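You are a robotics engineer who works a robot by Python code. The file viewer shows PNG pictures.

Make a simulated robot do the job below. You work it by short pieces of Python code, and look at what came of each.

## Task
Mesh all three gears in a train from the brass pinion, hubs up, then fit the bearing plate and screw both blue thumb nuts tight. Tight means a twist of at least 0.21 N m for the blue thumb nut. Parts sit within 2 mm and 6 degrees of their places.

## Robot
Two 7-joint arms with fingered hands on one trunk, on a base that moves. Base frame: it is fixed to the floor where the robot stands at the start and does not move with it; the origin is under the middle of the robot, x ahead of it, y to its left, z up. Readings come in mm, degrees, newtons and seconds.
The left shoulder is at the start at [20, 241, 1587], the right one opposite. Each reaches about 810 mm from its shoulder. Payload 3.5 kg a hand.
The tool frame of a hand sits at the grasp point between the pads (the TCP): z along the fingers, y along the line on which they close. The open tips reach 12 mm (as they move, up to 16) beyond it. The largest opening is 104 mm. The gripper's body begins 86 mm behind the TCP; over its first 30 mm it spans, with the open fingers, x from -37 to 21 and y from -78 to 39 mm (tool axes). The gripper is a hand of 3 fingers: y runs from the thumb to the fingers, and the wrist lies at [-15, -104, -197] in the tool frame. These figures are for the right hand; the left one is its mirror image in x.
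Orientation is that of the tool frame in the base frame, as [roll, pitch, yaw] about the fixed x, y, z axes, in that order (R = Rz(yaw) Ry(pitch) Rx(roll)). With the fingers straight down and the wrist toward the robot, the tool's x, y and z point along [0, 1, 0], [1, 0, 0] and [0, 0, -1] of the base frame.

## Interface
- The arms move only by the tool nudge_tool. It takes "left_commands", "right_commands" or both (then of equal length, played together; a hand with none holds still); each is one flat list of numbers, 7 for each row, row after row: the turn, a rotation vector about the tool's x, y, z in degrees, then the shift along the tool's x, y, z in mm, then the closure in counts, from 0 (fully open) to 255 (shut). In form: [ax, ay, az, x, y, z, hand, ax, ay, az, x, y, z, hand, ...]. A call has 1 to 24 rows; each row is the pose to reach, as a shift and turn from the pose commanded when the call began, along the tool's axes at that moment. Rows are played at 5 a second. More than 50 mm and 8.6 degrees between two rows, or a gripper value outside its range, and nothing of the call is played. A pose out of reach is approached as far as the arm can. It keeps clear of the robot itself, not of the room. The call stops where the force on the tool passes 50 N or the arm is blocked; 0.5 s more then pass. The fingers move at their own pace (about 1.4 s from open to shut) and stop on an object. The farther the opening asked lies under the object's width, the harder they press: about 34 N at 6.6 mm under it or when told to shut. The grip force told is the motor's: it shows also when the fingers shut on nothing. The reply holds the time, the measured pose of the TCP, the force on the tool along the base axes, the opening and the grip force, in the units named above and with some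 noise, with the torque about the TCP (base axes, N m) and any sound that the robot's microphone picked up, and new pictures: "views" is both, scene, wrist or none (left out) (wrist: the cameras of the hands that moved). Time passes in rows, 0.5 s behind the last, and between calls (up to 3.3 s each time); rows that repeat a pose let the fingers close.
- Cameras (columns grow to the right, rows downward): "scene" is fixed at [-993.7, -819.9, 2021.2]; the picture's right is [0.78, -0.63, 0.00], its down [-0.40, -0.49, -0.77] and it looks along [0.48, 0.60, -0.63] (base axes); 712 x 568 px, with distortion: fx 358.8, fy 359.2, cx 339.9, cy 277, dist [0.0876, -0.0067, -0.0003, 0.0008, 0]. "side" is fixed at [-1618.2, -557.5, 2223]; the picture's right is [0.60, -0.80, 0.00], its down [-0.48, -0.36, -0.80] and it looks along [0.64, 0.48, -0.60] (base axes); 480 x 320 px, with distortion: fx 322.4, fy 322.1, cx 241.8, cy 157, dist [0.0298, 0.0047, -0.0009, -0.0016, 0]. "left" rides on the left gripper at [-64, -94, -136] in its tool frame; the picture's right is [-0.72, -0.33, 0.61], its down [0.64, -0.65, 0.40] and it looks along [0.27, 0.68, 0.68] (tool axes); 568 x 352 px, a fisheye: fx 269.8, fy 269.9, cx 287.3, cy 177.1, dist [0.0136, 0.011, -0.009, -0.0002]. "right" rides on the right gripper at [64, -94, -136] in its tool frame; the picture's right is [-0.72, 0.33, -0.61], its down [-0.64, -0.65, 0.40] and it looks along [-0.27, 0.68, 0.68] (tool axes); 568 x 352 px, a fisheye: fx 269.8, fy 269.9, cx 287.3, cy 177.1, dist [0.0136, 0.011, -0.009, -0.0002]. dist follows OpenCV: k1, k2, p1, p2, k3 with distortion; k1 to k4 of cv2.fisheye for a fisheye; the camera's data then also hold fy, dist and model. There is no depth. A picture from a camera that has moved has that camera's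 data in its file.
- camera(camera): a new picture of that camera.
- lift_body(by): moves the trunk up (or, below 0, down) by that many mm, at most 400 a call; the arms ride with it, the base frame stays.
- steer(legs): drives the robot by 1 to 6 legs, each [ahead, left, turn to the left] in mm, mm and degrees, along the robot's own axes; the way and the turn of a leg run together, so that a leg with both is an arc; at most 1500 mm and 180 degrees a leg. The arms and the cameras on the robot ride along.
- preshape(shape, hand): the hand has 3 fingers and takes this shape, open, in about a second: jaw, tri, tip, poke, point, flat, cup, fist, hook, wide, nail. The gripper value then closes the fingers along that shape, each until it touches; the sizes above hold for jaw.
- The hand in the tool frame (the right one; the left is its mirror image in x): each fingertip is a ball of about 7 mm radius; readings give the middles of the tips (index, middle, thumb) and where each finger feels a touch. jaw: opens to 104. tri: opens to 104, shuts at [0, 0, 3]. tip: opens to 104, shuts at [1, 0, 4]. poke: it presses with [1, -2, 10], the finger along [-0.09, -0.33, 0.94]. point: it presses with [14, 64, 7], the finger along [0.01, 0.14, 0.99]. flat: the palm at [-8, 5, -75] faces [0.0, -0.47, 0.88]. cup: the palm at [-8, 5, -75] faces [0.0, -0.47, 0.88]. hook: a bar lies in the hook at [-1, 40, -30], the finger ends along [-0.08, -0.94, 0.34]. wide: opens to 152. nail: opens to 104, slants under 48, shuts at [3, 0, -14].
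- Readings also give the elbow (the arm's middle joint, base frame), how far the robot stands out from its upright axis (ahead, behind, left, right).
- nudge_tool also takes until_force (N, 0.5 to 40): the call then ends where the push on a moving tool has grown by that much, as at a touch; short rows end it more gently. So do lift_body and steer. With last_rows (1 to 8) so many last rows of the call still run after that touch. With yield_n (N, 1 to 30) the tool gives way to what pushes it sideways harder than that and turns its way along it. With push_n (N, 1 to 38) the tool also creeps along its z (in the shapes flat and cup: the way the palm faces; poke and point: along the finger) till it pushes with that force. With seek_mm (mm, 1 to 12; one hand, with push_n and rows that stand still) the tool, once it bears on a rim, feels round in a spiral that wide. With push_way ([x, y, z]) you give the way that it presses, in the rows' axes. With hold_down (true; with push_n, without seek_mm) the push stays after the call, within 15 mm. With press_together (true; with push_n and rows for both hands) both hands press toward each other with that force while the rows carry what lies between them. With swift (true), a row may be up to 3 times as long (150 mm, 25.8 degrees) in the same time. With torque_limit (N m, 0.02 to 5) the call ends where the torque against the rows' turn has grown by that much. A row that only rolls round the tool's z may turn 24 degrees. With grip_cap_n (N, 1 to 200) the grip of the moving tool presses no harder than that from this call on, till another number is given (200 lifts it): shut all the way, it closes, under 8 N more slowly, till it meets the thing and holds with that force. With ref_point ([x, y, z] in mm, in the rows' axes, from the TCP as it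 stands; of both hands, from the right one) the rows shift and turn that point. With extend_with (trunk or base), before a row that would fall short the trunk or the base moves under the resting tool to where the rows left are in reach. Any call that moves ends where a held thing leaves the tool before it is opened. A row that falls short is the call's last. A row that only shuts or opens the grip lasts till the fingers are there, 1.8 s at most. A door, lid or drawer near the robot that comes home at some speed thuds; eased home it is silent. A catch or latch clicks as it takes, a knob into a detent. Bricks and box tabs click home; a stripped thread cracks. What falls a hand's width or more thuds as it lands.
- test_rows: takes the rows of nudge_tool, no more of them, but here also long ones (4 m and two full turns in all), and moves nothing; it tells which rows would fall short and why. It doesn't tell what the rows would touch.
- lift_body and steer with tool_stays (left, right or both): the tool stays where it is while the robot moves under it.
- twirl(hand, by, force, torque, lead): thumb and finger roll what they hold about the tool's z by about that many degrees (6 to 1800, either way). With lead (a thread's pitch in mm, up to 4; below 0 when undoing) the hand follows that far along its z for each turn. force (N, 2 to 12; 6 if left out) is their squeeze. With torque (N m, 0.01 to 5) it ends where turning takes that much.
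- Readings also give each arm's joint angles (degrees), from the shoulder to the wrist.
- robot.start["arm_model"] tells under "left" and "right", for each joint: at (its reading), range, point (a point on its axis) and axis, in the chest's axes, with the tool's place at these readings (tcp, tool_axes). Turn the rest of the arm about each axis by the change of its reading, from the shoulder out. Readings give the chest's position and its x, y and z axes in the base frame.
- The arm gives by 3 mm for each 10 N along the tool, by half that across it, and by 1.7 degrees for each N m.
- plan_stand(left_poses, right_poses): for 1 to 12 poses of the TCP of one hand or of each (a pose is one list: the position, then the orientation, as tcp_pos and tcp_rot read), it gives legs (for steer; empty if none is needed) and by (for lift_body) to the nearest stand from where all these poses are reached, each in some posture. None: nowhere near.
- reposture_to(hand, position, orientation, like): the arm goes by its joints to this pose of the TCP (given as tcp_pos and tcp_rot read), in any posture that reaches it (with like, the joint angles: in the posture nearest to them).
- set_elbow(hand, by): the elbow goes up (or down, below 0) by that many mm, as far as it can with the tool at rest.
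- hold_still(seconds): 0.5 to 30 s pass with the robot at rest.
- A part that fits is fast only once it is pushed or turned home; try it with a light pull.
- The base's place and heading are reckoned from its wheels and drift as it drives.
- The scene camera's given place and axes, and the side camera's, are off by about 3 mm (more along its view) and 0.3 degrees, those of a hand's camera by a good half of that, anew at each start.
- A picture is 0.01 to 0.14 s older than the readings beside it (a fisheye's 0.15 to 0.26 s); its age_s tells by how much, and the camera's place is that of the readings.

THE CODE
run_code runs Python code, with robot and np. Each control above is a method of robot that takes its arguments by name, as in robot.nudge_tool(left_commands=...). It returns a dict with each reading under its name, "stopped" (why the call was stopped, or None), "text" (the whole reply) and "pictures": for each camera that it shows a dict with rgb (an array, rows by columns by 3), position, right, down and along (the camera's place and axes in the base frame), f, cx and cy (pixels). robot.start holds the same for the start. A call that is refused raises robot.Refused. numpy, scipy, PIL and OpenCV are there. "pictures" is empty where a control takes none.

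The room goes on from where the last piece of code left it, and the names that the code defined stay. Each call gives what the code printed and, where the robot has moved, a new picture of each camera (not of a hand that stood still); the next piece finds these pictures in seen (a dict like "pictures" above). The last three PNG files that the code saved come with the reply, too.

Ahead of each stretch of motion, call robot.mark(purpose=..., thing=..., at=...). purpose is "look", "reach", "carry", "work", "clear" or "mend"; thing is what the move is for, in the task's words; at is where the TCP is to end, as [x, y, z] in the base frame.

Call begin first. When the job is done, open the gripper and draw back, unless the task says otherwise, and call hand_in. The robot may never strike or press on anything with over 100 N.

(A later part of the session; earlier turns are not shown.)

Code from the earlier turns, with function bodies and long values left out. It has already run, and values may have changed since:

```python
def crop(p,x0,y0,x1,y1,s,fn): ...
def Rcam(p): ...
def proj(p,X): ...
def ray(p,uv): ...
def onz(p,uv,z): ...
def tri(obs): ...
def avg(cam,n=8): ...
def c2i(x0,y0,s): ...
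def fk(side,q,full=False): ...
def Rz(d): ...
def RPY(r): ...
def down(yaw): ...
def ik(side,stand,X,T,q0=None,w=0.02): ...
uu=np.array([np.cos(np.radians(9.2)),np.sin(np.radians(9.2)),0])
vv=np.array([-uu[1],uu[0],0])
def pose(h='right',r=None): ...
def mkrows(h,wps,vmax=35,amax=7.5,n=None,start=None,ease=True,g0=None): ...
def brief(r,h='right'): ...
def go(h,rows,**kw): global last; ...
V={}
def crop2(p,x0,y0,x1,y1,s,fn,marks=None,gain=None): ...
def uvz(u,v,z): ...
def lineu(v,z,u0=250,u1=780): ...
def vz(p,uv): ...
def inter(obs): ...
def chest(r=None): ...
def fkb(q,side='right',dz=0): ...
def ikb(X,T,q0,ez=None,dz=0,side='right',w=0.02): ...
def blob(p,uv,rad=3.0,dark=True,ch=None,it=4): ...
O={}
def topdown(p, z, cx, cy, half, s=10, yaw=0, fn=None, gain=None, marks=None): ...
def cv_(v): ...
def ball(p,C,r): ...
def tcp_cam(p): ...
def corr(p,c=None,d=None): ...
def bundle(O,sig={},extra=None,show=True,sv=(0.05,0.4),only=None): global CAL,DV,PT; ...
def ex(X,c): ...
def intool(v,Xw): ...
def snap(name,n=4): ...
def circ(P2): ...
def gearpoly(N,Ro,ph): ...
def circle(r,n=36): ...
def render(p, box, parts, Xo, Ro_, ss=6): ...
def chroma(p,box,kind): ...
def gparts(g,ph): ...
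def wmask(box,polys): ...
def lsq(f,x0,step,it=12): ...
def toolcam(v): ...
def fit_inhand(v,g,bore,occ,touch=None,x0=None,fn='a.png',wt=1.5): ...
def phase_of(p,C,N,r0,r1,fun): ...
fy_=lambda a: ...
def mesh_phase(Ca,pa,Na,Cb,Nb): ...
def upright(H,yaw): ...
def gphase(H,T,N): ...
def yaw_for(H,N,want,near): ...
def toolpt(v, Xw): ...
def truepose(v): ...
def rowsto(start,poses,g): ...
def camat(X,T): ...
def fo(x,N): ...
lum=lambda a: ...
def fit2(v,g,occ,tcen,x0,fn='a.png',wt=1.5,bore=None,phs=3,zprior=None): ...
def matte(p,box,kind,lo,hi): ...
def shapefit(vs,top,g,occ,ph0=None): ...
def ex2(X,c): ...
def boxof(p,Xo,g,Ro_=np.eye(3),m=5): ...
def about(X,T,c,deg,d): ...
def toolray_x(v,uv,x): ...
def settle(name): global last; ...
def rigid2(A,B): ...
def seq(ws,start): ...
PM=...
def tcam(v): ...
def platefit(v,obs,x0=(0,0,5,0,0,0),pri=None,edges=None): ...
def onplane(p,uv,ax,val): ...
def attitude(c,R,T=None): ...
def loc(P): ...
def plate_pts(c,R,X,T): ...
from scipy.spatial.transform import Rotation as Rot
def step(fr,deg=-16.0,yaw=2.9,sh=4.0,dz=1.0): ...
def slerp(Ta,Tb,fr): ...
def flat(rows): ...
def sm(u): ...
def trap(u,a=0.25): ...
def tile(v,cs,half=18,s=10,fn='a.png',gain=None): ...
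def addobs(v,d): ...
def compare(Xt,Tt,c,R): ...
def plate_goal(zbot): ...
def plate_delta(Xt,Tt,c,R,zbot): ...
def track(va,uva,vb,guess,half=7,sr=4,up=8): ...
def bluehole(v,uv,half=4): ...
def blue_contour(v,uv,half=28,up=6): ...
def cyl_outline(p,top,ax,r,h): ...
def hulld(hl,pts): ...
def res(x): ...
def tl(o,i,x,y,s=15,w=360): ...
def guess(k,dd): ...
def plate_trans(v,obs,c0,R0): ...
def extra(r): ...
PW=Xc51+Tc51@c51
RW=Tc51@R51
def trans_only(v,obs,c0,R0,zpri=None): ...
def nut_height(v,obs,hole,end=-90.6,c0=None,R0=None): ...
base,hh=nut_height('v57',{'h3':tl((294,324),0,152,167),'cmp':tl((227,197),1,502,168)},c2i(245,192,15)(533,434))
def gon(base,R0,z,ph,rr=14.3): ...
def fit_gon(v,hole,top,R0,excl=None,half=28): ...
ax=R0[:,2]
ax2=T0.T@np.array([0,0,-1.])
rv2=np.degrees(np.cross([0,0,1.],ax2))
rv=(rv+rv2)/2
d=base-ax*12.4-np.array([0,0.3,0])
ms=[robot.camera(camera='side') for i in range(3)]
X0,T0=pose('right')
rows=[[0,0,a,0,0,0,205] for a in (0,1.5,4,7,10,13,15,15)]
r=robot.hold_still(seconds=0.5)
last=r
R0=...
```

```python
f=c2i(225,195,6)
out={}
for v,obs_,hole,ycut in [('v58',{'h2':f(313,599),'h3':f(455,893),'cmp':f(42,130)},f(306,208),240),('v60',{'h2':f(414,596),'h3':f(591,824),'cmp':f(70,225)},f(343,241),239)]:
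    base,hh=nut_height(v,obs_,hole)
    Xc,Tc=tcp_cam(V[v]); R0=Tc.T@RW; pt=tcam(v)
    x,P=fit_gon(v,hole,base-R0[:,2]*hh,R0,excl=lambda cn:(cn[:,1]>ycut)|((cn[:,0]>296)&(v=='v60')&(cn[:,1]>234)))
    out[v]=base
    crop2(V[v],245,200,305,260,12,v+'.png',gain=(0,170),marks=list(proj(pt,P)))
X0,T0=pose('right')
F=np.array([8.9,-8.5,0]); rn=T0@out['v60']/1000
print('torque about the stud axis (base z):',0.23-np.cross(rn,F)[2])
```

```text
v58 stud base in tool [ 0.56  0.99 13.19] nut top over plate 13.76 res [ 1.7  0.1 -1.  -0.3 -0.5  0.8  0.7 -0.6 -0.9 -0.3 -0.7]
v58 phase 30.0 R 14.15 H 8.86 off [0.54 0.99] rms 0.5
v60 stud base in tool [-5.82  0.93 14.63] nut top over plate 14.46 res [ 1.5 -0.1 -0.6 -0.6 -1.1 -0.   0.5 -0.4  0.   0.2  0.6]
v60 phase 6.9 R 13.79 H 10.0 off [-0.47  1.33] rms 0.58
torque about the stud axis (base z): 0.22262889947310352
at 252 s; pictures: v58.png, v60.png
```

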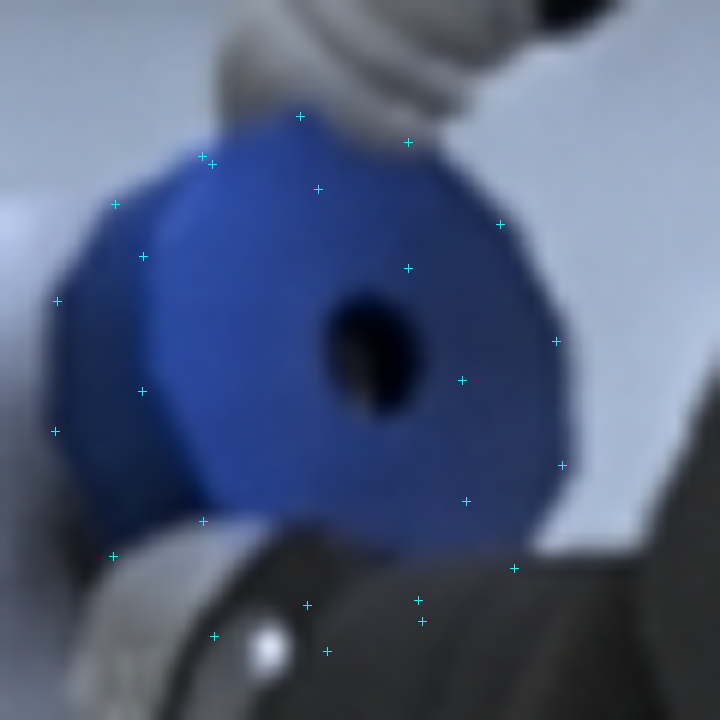

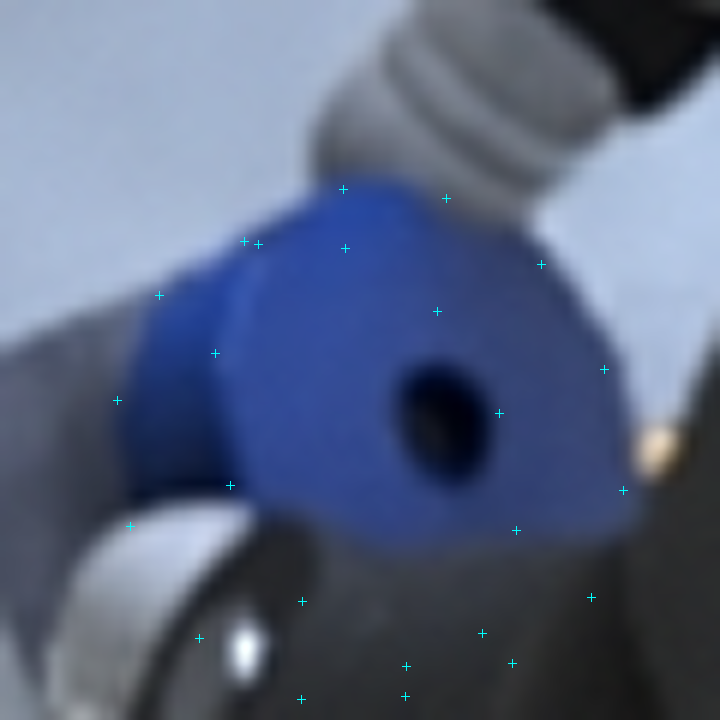

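```python
X0,T0=pose('right')
robot.mark(purpose='work',thing='blue thumb nut',at=[float(v) for v in X0])
rows=[[0,0,a,0,0,0,205] for a in (1,2.2,3.4,4.6,5.8,7,7)]
r=go('right',flat(rows),grip_cap_n=13,torque_limit=0.13)
r2=robot.hold_still(seconds=0.5); print(r2['right_moment'],r2['right_mean force'],r2['right_tcp_pos'],r2['right_fingertips']); extra(r); extra(r2)
last=r2; snap('v61')
crop2(V['v61'],225,195,345,352,6,'b.png',gain=(0,170))
```

```text
stopped: None | t 253.7
  tcp_pos [654.7, -491.2, 914.5];  tcp_rot [179.6, -0.9, -55.1];  contact_force [7.3, -9.2, 1.3];  moment [-0.03, -0.05, 0.29];  opening 23.7;  finger_force 13.2;  fingertips [[2.9, 15.8, 3.3], [-8.5, -3.2, -58.9], [0.3, -17.7, 1.5]];  joint angles [46.8, 19.3, 62.0, 57.7, -66.4, -104.2, 102.3];  elbow [496.5, -259.4, 1111.2];
  > right_touch: [[-1.5, 13.3, 2.5], -, [-0.6, -13.0, 1.7]]
  > right joints allow a turn about the tool's z of: [30.0, -240.0]
[-0.04, -0.03, 0.3] [7.19, -9.42, 0.06] [654.7, -491.1, 914.4] [[2.9, 15.8, 3.3], [-8.5, -3.2, -58.9], [0.3, -17.7, 1.5]]
["right joints allow a turn about the tool's z of: [30.0, -240.0]"]
[]
v61 tcp by camera [ 656.5 -492.5  914.5] [179.53  -0.91 -55.03]
at 254 s; pictures: scene, right, side, b.png
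```

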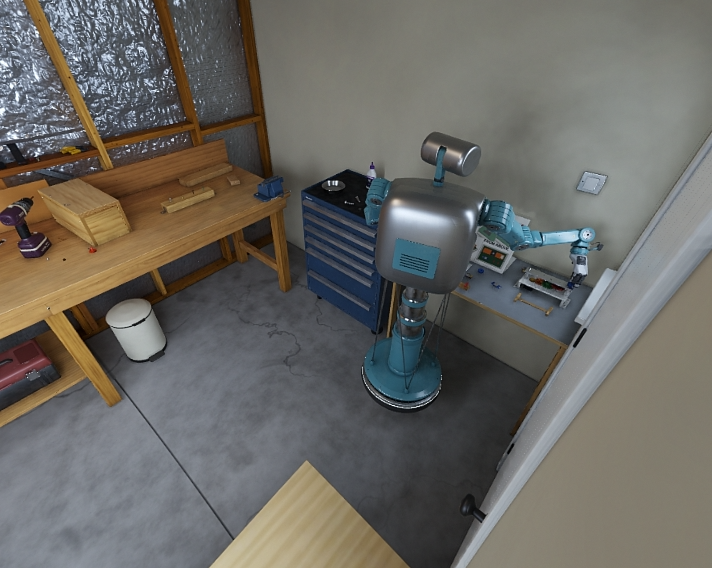

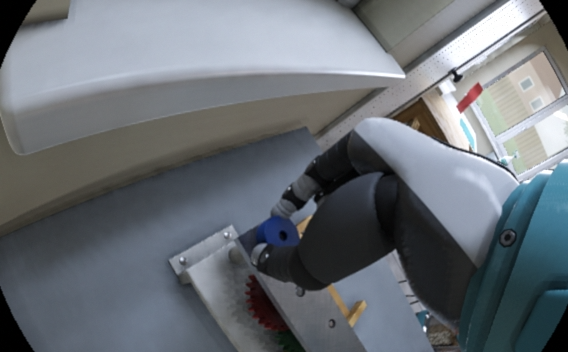

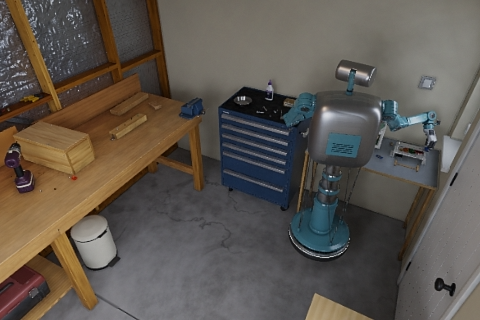

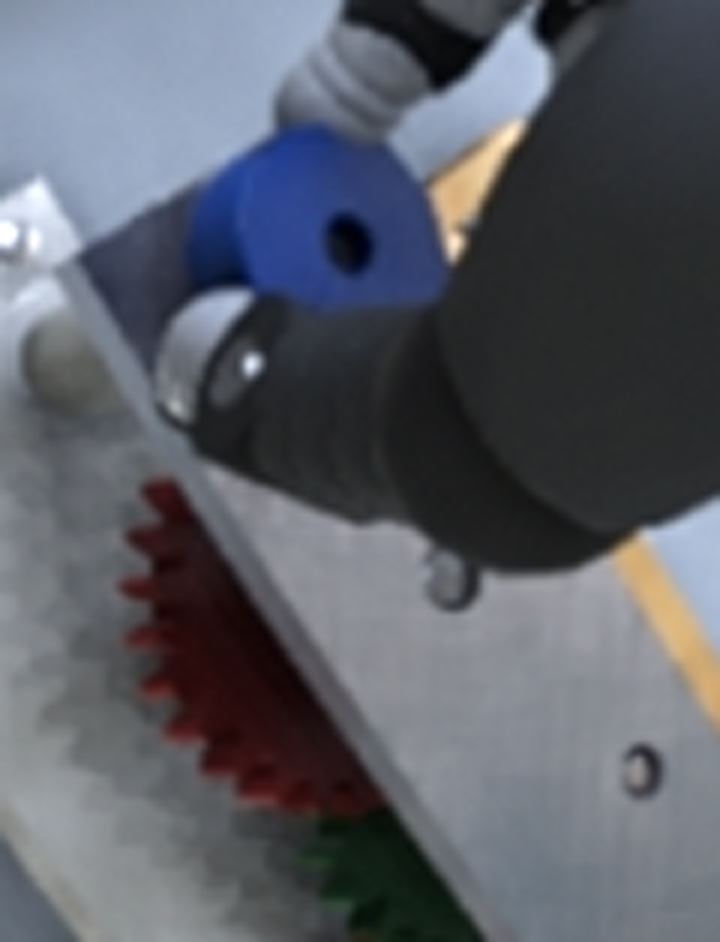

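```python
crop2(V['v13'],0,0,400,300,3.2,'a.png')
crop2(V['v1'],0,0,400,300,3.2,'b.png')
p=robot.camera(camera='left')['pictures']['left']; crop2(p,0,0,568,352,2.4,'c.png')
print(V['v13']['tcp'],V['v1']['tcp'],O['nutA'])
```

```text
(array([ 432.5, -259.3,  882.4]), array([[-3.43659171e-01,  9.39094252e-01, -5.99799013e-04],
       [ 9.39092822e-01,  3.43659695e-01,  1.63902784e-03],
       [ 1.74532837e-03,  1.22514845e-16, -9.99998477e-01]])) (array([ 511.9, -227.7, 1013.3]), array([[-4.30511097e-01,  9.02585284e-01,  1.10534818e-16],
       [ 9.02585284e-01,  4.30511097e-01,  5.27224037e-17],
       [ 0.00000000e+00,  1.22464680e-16, -1.00000000e+00]])) {'v1': (np.float64(167.84), np.float64(180.61)), 'v13': (np.float64(233.51), np.float64(88.33))}
at 254 s; pictures: a.png, b.png, c.png
```

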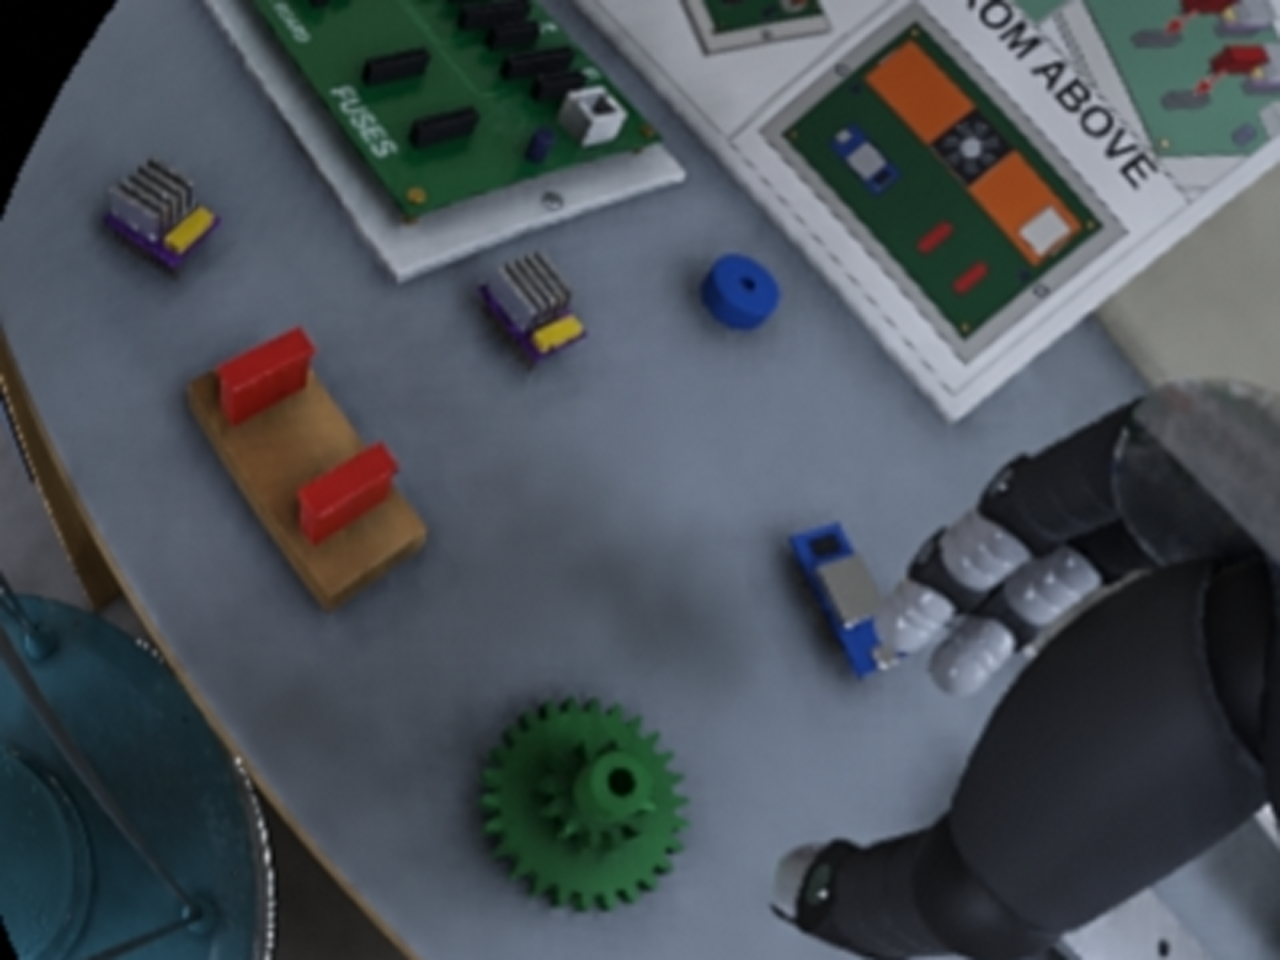

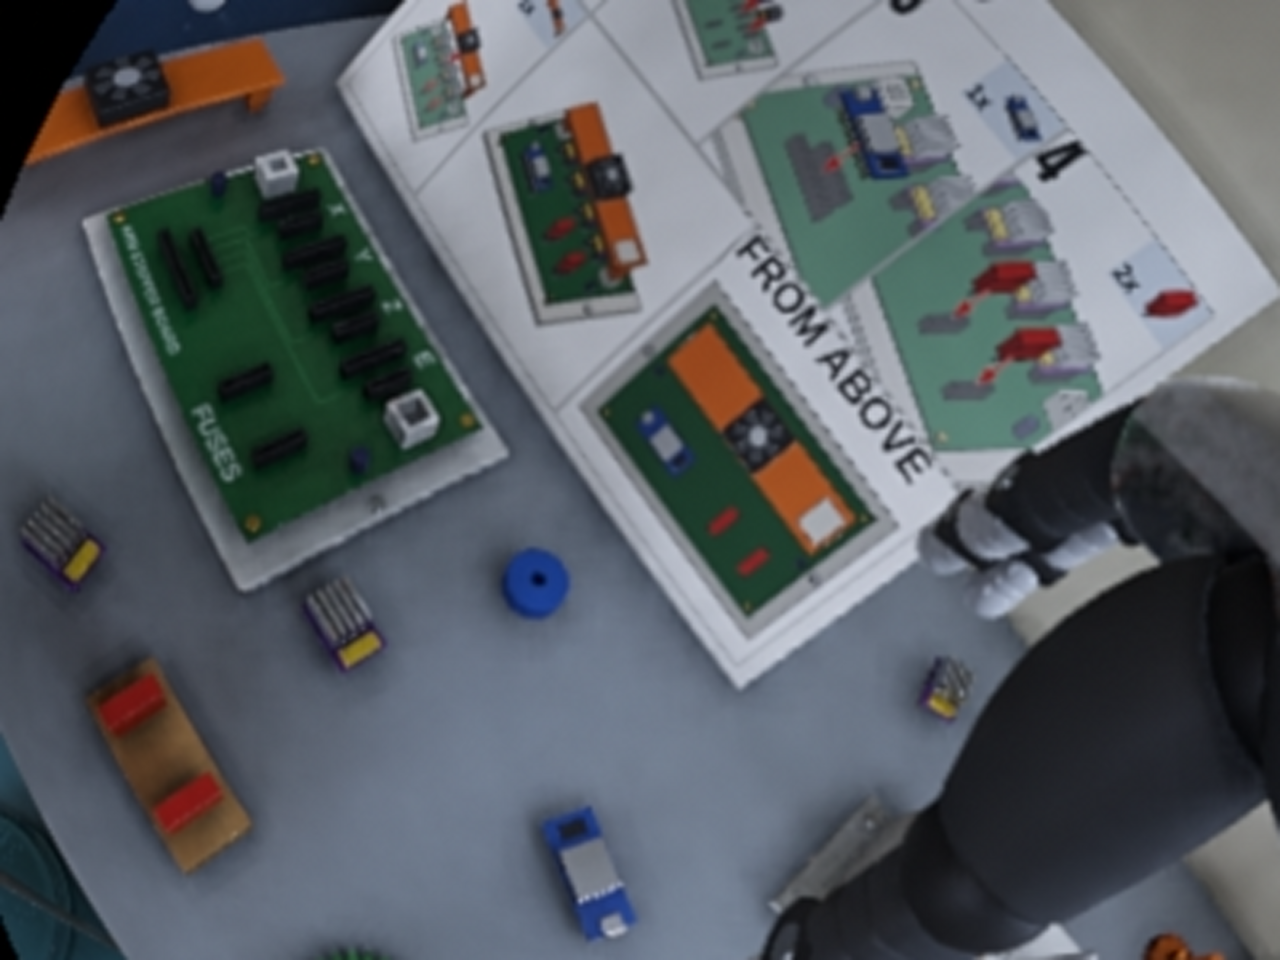

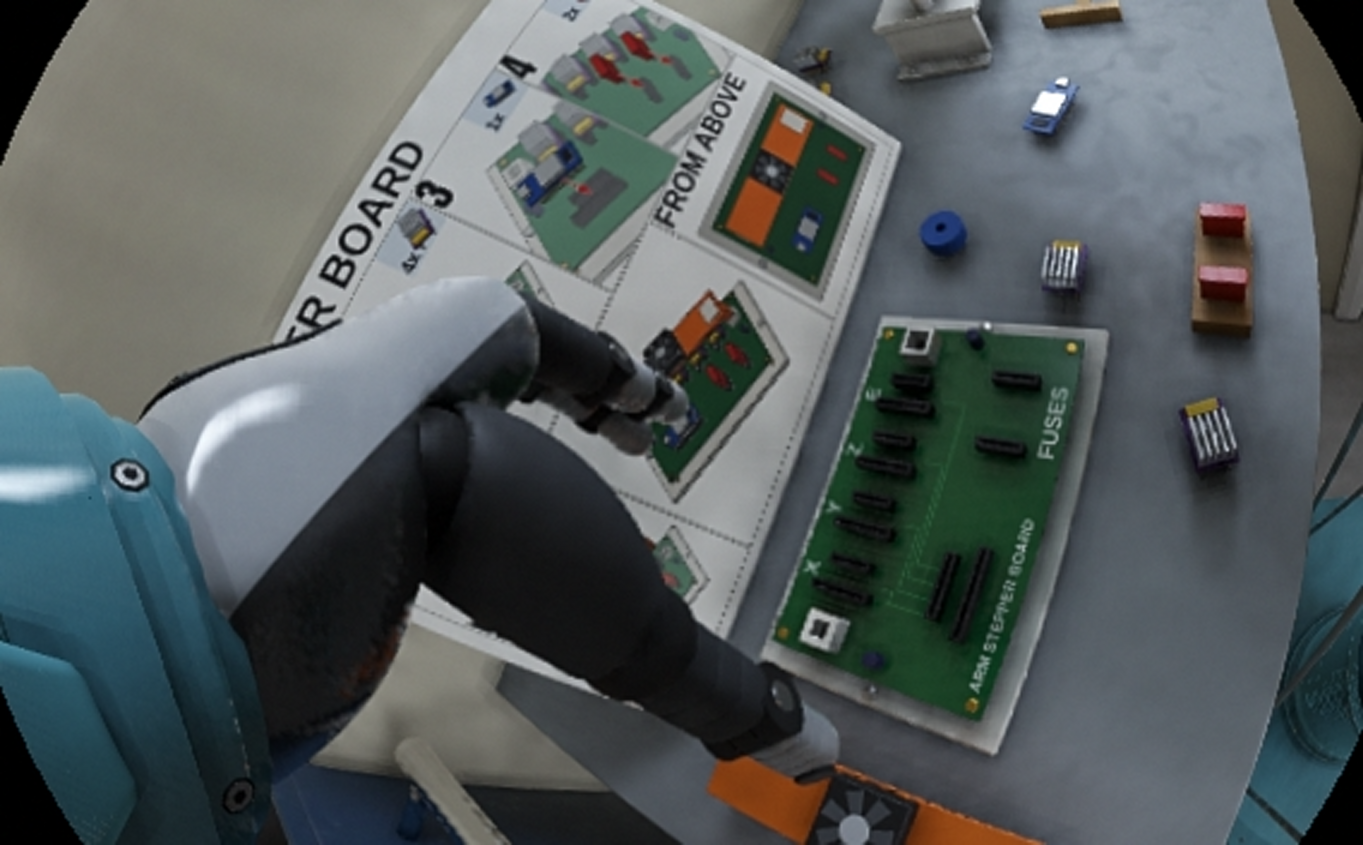

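```python
p1_=cv_('v1'); p13=cv_('v13'); f=c2i(0,0,3.2)
def uvz(P): return np.round([P@uu if len(uu)==3 else P[:2]@uu,P@vv if len(vv)==3 else P[:2]@vv,P[2]],0)
A=onz(p1_,f(740,688),801); B=onz(p1_,f(338,85),801); print('sign bottom',A,B,uvz(A),uvz(B))
# features on the card seen in both views
for a,b in [((897,527),(1127,232)),((718,283),(917,2)),((582,405),(760,133)),((752,638),(967,360)),((759,436),(972,148))]:
    P=tri([(p1_,f(*a)),(p13,f(*b))]) if tri.__code__.co_argcount==1 else None
    print(P)
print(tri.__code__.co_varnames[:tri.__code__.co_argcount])
for nm,q,z_ in [('driver',(345,620),812),('driver yellow',(360,652),812),('pcb corner',(508,455),804),('pcb corner2',(243,590),804),('white conn',(410,412),825),('nano',(570,815),806),('nut',(537,579),814.5)]:
    P=onz(p1_,f(*q),z_); print(nm,np.round(P),uvz(P))
crop2(V['v1'],300,20,480,180,6,'b.png')
```

```text
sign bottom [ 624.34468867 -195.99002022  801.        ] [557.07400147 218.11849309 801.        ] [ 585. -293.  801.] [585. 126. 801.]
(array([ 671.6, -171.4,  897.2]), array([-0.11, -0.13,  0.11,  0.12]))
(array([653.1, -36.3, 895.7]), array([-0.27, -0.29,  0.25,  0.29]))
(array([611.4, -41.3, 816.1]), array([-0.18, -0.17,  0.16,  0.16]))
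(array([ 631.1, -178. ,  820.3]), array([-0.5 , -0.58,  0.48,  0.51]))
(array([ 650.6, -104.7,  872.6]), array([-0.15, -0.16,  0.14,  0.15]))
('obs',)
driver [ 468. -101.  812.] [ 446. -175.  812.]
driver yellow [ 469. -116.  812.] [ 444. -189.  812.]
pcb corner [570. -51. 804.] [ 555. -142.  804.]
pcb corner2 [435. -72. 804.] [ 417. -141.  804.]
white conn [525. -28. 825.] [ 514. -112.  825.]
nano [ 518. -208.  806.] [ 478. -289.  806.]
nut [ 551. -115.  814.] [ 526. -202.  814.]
at 254 s; pictures: b.png
```

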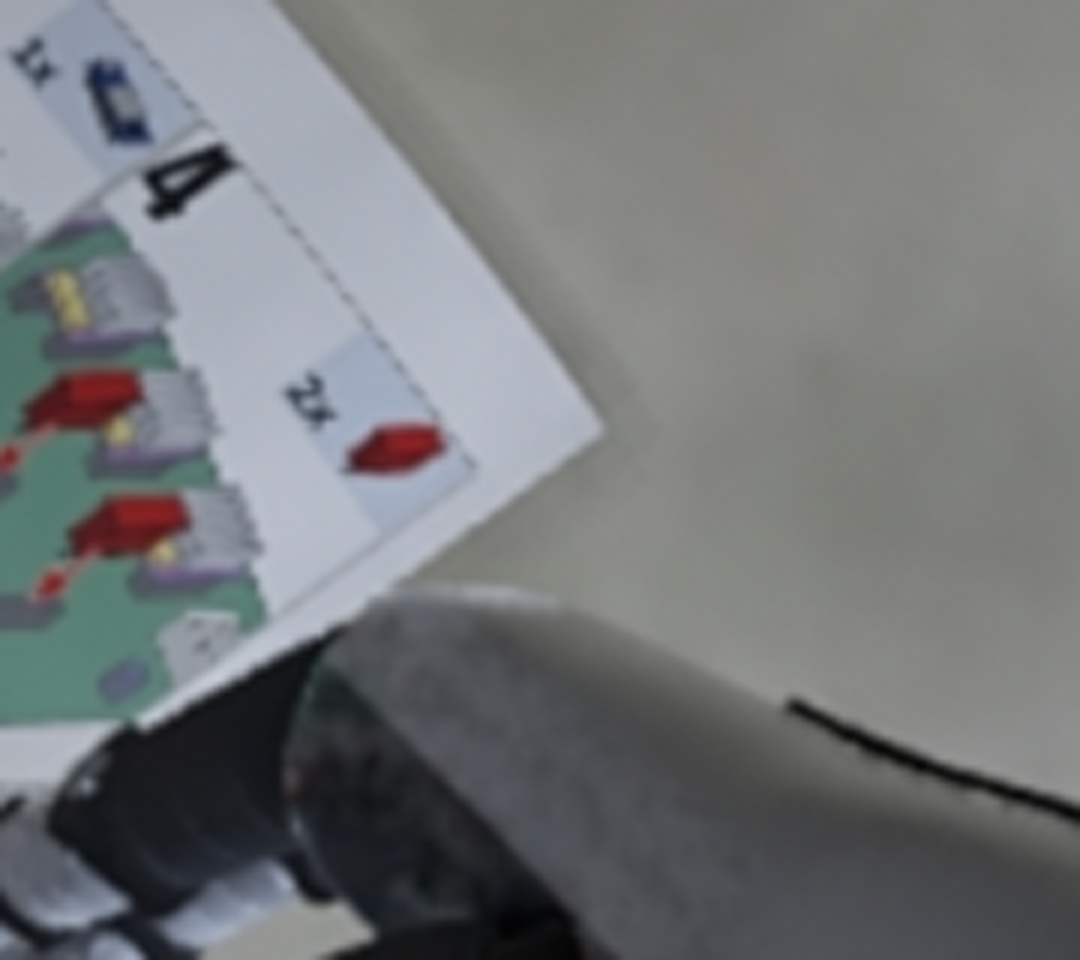

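```python
X0,T0=pose('right')
Xcmd=X0-T0@np.array([5,0,0.])
nA=np.array([551.5,-114.5,814.0])
yawA=82
HA=nA+[0,0,44]
wps=[(Xcmd+[0,0,30],down(-52),135),(np.array([615,-430,958.]),down(-12),135),(np.array([560,-300,945.]),down(35),135),(np.array([546,-165,895.]),down(72),135),(HA,down(yawA),135)]
rows=np.array(mkrows('right',wps,vmax=34,amax=8.3,start=(Xcmd,T0),g0=135)).reshape(-1,7)
rows=np.vstack([[0,0,0,0,0,0,138],rows])
print(len(rows))
def signdist(P):
    u,v=P[:2]@uu[:2],P[:2]@vv[:2]; z=P[2]
    # distance to the card (a leaning rectangle) and the wedge behind it
    a=np.array([585,801.]); b=np.array([725,1065.]); q=np.array([u,z]); t_=np.clip((q-a)@(b-a)/((b-a)@(b-a)),0,1)
    d2=np.linalg.norm(q-(a+t_*(b-a)))
    if u>585+(z-801)*0.53 and z<1065: d2=0
    return np.hypot(d2,max(0,-293-v,v-126))
for r_ in rows:
    X=Xcmd+T0@r_[3:6]; T=T0@Rot.from_rotvec(np.radians(r_[:3])).as_matrix()
    print(np.round(X),round(Rot.from_matrix(T).as_euler('xyz',degrees=True)[2]),[round(signdist(X+T@np.array(q))-rr) for q,rr in [((64,-94,-136),30),((-15,-104,-197),55),((0,35,4),7),((0,42,-50),12),((0,20,-100),25)]])
print(robot.test_rows(right_commands=flat(rows))['text'])
```

```text
21
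[ 652. -487.  914.] -55 [278, 190, 315, 322, 302]
[ 652. -487.  933.] -54 [278, 194, 318, 327, 307]
[ 651. -486.  947.] -49 [270, 195, 322, 332, 311]
[ 647. -480.  951.] -41 [249, 186, 320, 331, 309]
[ 640. -469.  955.] -33 [224, 177, 313, 325, 302]
[ 630. -455.  957.] -25 [198, 171, 303, 315, 292]
[ 620. -439.  958.] -17 [173, 169, 291, 304, 282]
[ 612. -424.  958.] -9 [154, 172, 278, 292, 270]
[ 602. -406.  957.] -1 [139, 179, 262, 277, 257]
[ 591. -385.  955.] 7 [130, 188, 244, 259, 242]
[ 580. -362.  953.] 15 [130, 200, 224, 239, 226]
[ 570. -337.  950.] 23 [138, 212, 202, 217, 209]
[ 562. -312.  947.] 31 [151, 223, 179, 194, 192]
[ 558. -286.  942.] 39 [164, 232, 155, 171, 175]
[ 553. -257.  934.] 47 [174, 238, 129, 145, 156]
[ 550. -227.  923.] 55 [181, 240, 104, 121, 139]
[ 547. -196.  910.] 63 [187, 238, 85, 101, 126]
[ 546. -167.  896.] 71 [190, 234, 73, 88, 115]
[ 548. -140.  879.] 77 [185, 223, 58, 73, 101]
[ 550. -122.  865.] 80 [178, 213, 46, 60, 89]
[ 552. -115.  858.] 82 [175, 208, 40, 55, 84]
every row is in reach
right fingertips at the last pose, as now bent (base frame): [[569.0, -113.0, 859.0], [549.0, -122.0, 921.0], [535.0, -110.0, 860.0]]
at 254 s; pictures: scene, side
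```

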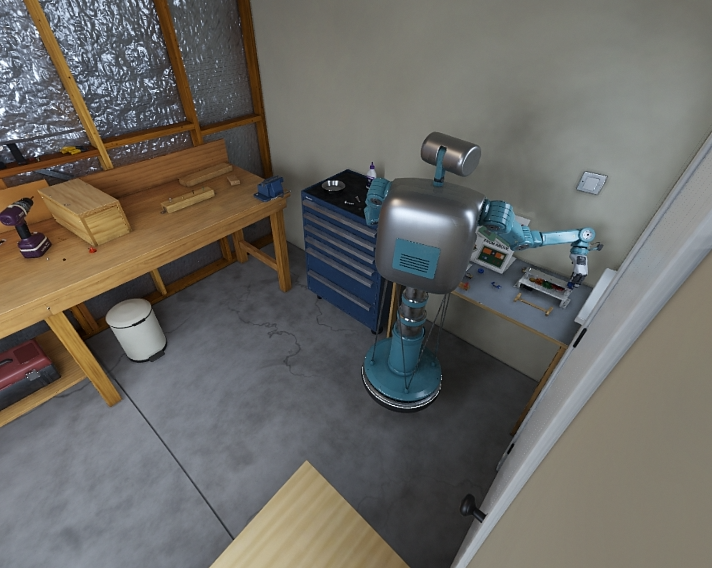

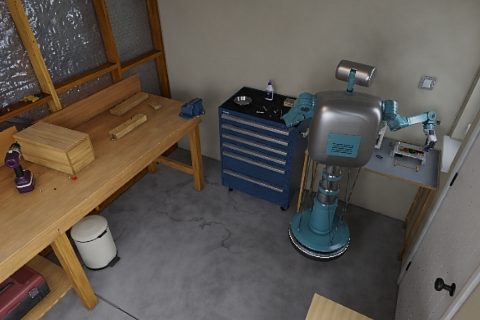

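```python
robot.mark(purpose='clear',thing='blue thumb nut',at=[float(v) for v in Xcmd+np.array([0,0,26])])
r=go('right',flat([[0,0,0,0,0,0,138],[0,0,0,0,0,-5,135],[0,0,0,0,0,-16,135],[0,0,0,0,0,-27,135]]))
snap('v62')
X0,T0=pose('right')
wps=[(np.array([615,-430,958.]),down(-12),135),(np.array([560,-300,945.]),down(35),135),(np.array([546,-165,895.]),down(72),135),(HA,down(yawA),135)]
rows=np.array(mkrows('right',wps,vmax=34,amax=8.3,start=(X0,T0),g0=135)).reshape(-1,7)
print(len(rows),[np.round(X0+T0@r_[3:6]).tolist() for r_ in rows[:4]])
if X0[2]>935 and r['stopped'] is None:
    robot.mark(purpose='reach',thing='blue thumb nut',at=[float(v) for v in HA])
    r=go('right',flat(rows))
    settle('v63')
    crop2(V['v63'],150,120,400,340,5,'a.png',gain=(0,190))
crop2(V['v62'],170,150,370,352,5,'b.png',gain=(0,190))
```

```text
stopped: None | t 257.7
  tcp_pos [650.5, -485.5, 940.4];  tcp_rot [180.0, -0.2, -55.5];  contact_force [-0.4, 0.7, 0.0];  moment [0.0, 0.03, -0.01];  opening 48.1;  finger_force 0.0;  fingertips [[0.7, 31.4, 4.0], [-9.2, -4.1, -47.6], [-0.1, -31.9, 3.2]];  joint angles [49.4, 17.5, 63.6, 63.0, -71.0, -106.0, 97.4];  elbow [504.4, -247.2, 1120.0];
  > right joints allow a turn about the tool's z of: [50.0, -260.0]
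v62 tcp by camera [ 652.7 -487.5  940.4] [179.89  -0.25 -55.39]
20 [[648.0, -483.0, 943.0], [643.0, -478.0, 947.0], [638.0, -469.0, 951.0], [631.0, -459.0, 955.0]]
stopped: None | t 262.2
  tcp_pos [551.7, -115.1, 856.8];  tcp_rot [-179.9, 0.3, 82.1];  contact_force [0.3, -0.2, 0.6];  moment [-0.01, -0.03, -0.02];  opening 48.1;  finger_force 0.0;  fingertips [[0.7, 31.4, 4.0], [-9.2, -4.1, -47.6], [-0.1, -31.9, 3.2]];  joint angles [-10.9, 12.9, -14.5, 122.0, -20.5, -81.6, 51.4];  elbow [247.0, -304.9, 1014.1];
  > right joints allow a turn about the tool's z of: [30.0, -270.0]
stopped: None | t 262.7
  tcp_pos [551.8, -115.3, 857.0];  tcp_rot [-179.9, 0.2, 82.0];  contact_force [0.0, 0.1, -1.0];  moment [0.01, 0.02, -0.05];  opening 48.1;  finger_force 0.0;  fingertips [[0.7, 31.4, 4.0], [-9.2, -4.1, -47.6], [-0.1, -31.9, 3.2]];  joint angles [-11.0, 12.9, -14.4, 122.1, -20.4, -81.5, 51.5];  elbow [249.8, -307.6, 1013.2];
  > left_mean force: [-0.22, 0.23, -0.18]
  > right_mean force: [-0.18, 0.65, -0.19]
v63 tcp by camera [ 550.9 -114.7  856.7] [-179.98    0.23   81.9 ]
at 263 s; pictures: scene, right, side, a.png, b.png
```

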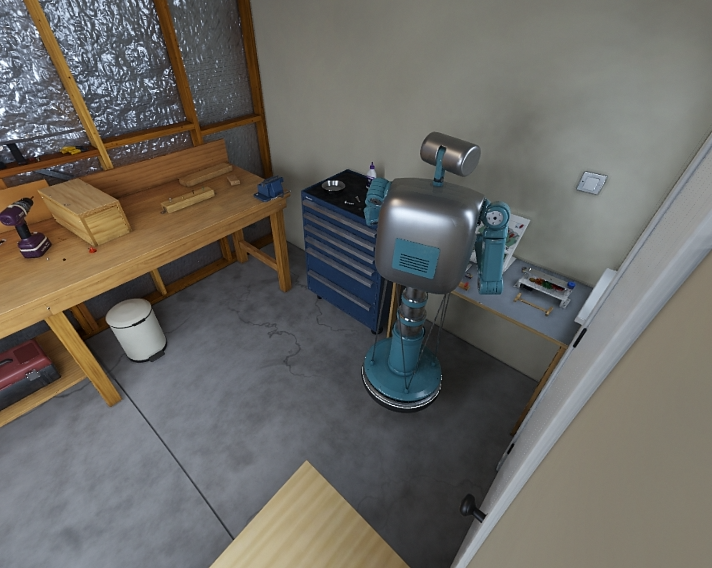

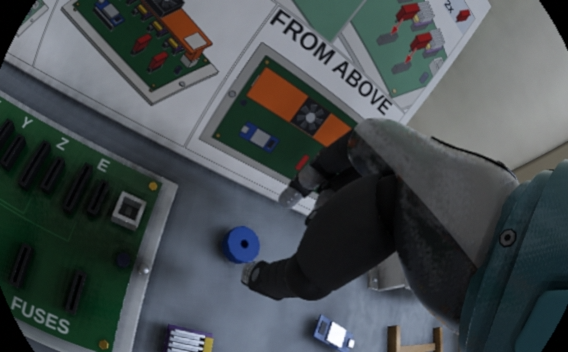

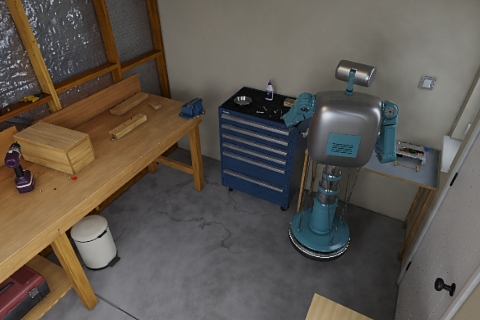

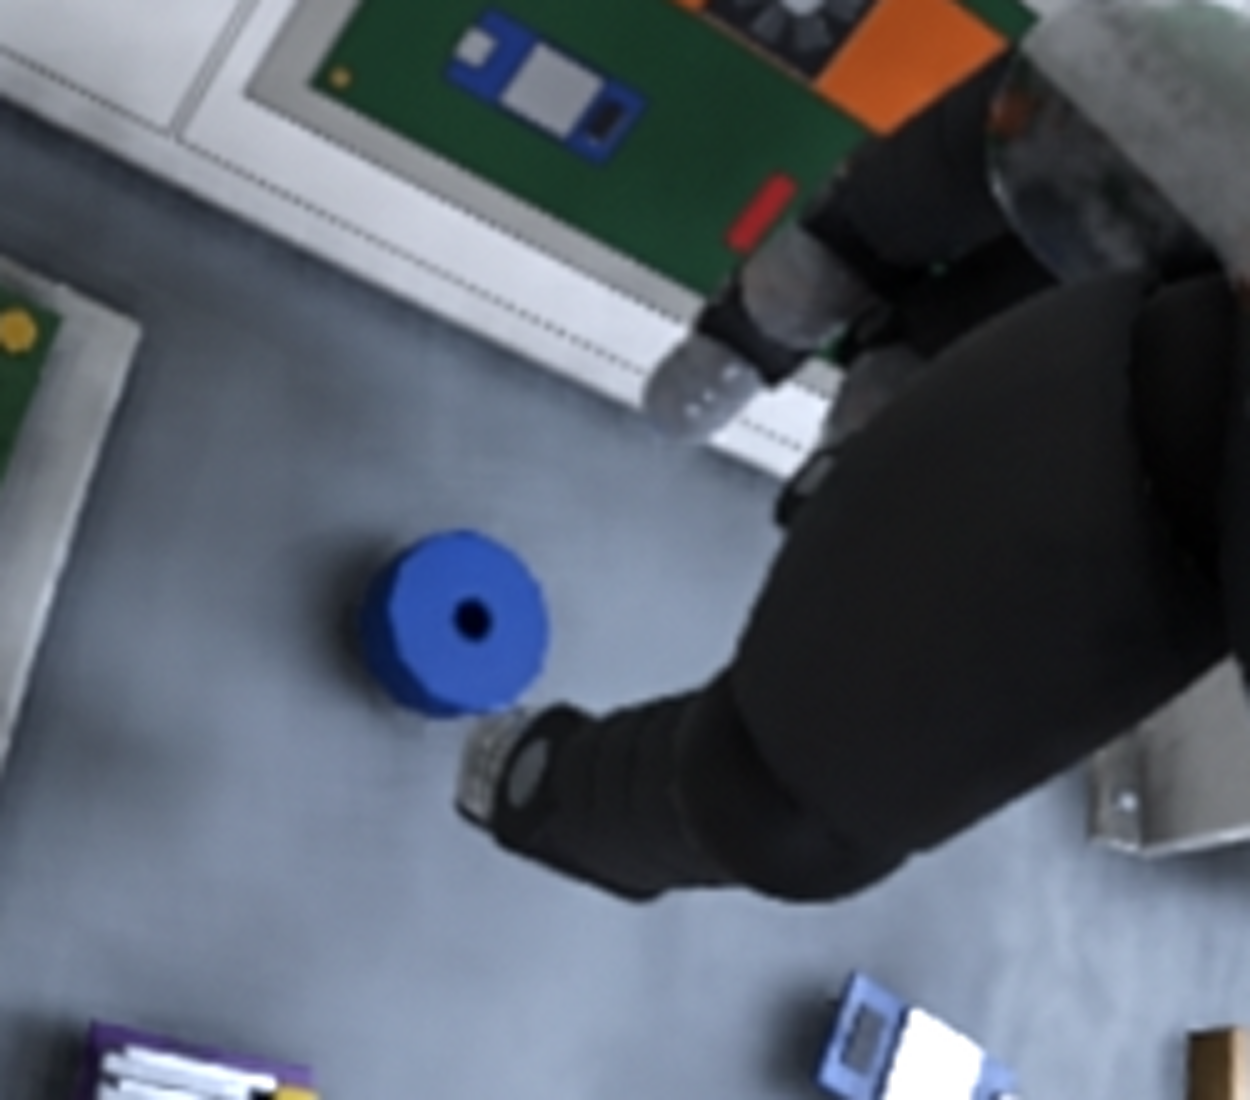

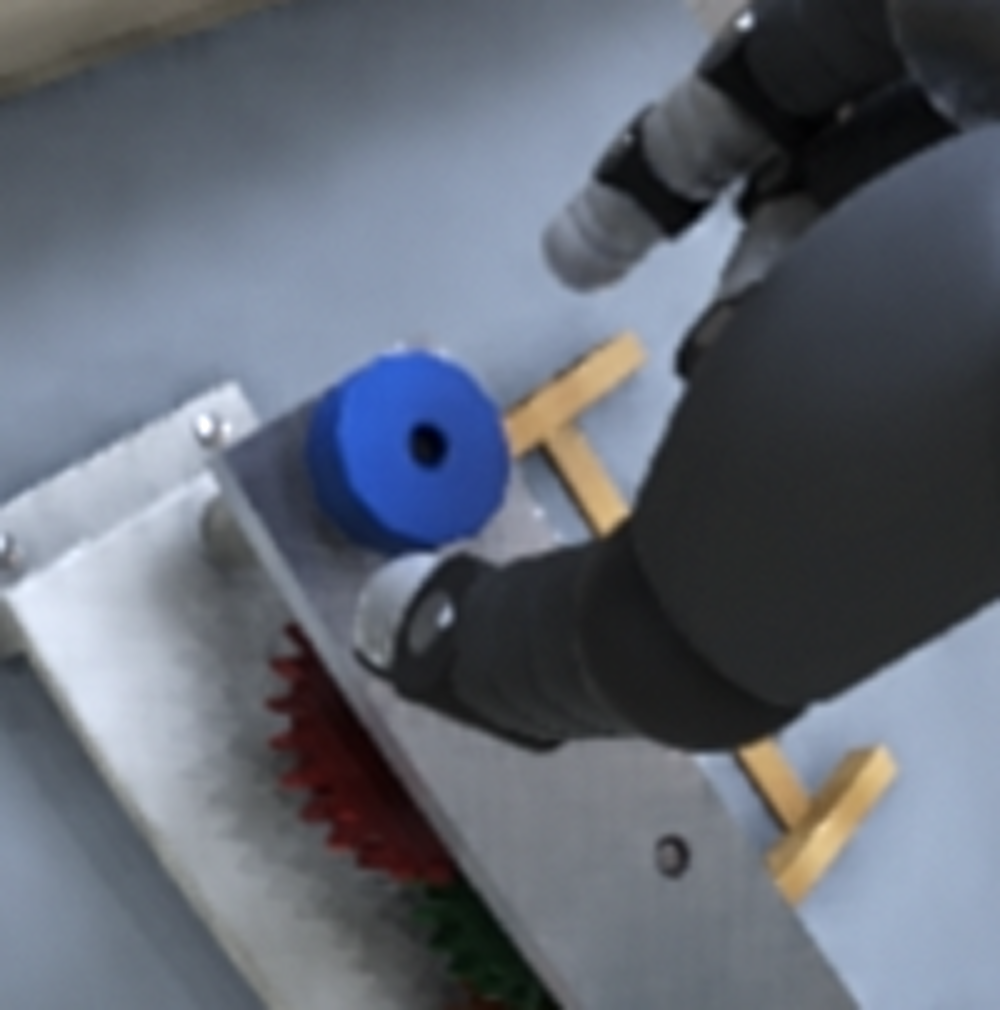

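```python
f=c2i(170,150,5)
base,hh=nut_height('v62',{'h3':f(672,857),'cmp':f(221,452)},f(428,446))
Xc,Tc=tcp_cam(V['v62']); R0=Tc.T@RW
x,P=fit_gon('v62',f(428,446),base-R0[:,2]*hh,R0,excl=lambda cn:(cn[:,1]>257)&(cn[:,0]>246))
hb=bluehole('v63',c2i(150,120,5)(473,620),half=4); print(hb,c2i(150,120,5)(473,620))
hb=np.array(c2i(150,120,5)(473,620))
pl=robot.camera(camera='left')['pictures']['left']
crop2(pl,370,72,420,122,12,'b.png')
print(tri([(cv_('v1'),O['nutA']['v1']),(cv_('v13'),O['nutA']['v13']),(cv_('v63'),hb)]))
Xc,Tc=tcp_cam(V['v63'])
for z_ in (812,813,814.5): 
    P=onz(cv_('v63'),hb,z_); print(z_,np.round(P,1),np.round(Tc.T@(P-Xc),2))
top=Tc.T@(onz(cv_('v63'),hb,814.0)-Xc)
R0=Tc.T@down(82)
x,P=fit_gon('v63',hb,top,R0,excl=lambda cn:(cn[:,1]>260)&(cn[:,0]>244))
crop2(V['v63'],215,215,275,275,12,'a.png',gain=(0,190),marks=list(proj(tcam('v63'),P)))
```

```text
v62 stud base in tool [ 0.37  0.24 37.53] nut top over plate 13.45 res [-0.3 -0.5 -0.   0.   0.9 -0.3 -1.4  0.2  0.5]
v62 phase 2.8 R 14.2 H 10.6 off [-0.3   0.26] rms 0.25
[244.05422907 243.56017686] (244.2, 243.6)
(array([ 552.2, -115.5,  813.7]), array([ 0.01,  0.27,  0.66, -0.21, -0.41,  0.18]))
812 [ 553.2 -116.5  812. ] [-1.25  2.55 44.75]
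813 [ 552.8 -116.   813. ] [-0.89  2.03 43.75]
814.5 [ 552.1 -115.4  814.5] [-0.36  1.24 42.24]
v63 phase 2.5 R 14.21 H 11.88 off [0.26 0.25] rms 0.22
at 263 s; pictures: b.png, a.png
```

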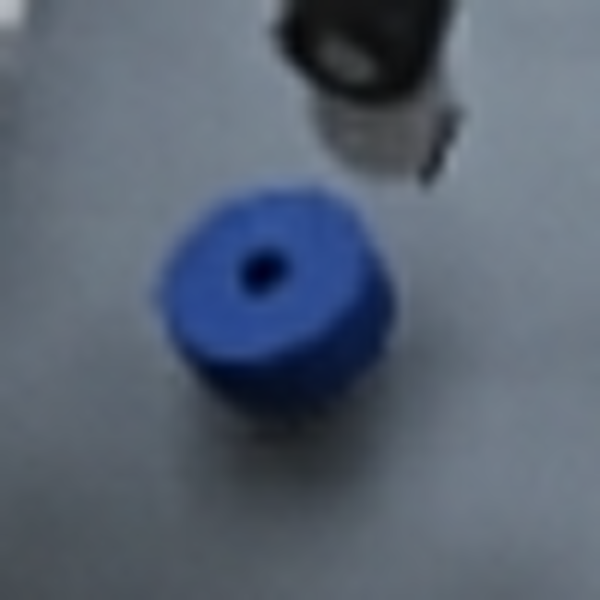

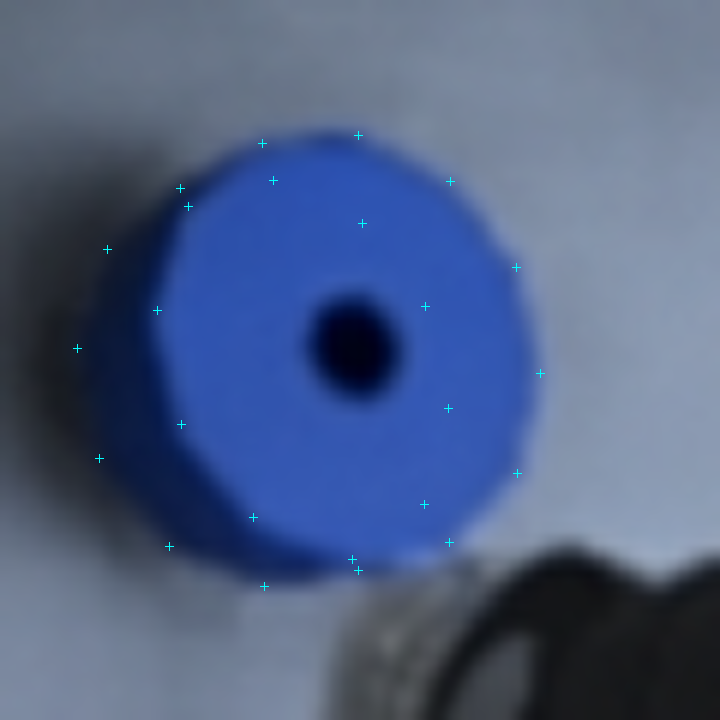

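```python
X0,T0=pose('right')
rot=-12.5
Rr=Rot.from_rotvec([0,0,np.radians(rot)]).as_matrix()
d=top-Rr@np.array([0.3,0.6,-1.0])
print(d)
rows=[[0,0,rot*a,d[0]*a,d[1]*a,d[2]*b,g] for a,b,g in [(0.2,0.08,138),(0.55,0.28,142),(0.88,0.52,146),(1,0.75,146),(1,0.91,146),(1,0.98,146),(1,1,146)]]
robot.mark(purpose='reach',thing='blue thumb nut',at=[float(v) for v in X0+T0@d])
r=go('right',flat(rows))
snap('v64')
crop2(V['v64'],210,160,350,310,7,'a.png',gain=(0,150))
pl=robot.camera(camera='left')['pictures']['left']
crop2(pl,365,60,425,125,12,'b.png')
```

```text
[-0.95826807  0.98033313 43.74446898]
stopped: None | t 264.2
  tcp_pos [551.7, -117.7, 814.5];  tcp_rot [-179.7, 0.2, 94.4];  contact_force [0.4, -0.1, -0.4];  moment [0.02, 0.01, 0.0];  opening 43.9;  finger_force 0.0;  fingertips [[-0.3, 28.4, 4.2], [-9.2, -4.1, -47.6], [-0.7, -29.5, 3.0]];  joint angles [-12.8, 19.8, -15.8, 115.5, -12.7, -67.6, 47.7];  elbow [256.1, -342.3, 1020.5];
  > right joints allow a turn about the tool's z of: [40.0, -260.0]
v64 tcp by camera [ 552.2 -116.1  814.4] [-179.74    0.24   94.43]
at 264 s; pictures: scene, right, side, a.png, b.png
```

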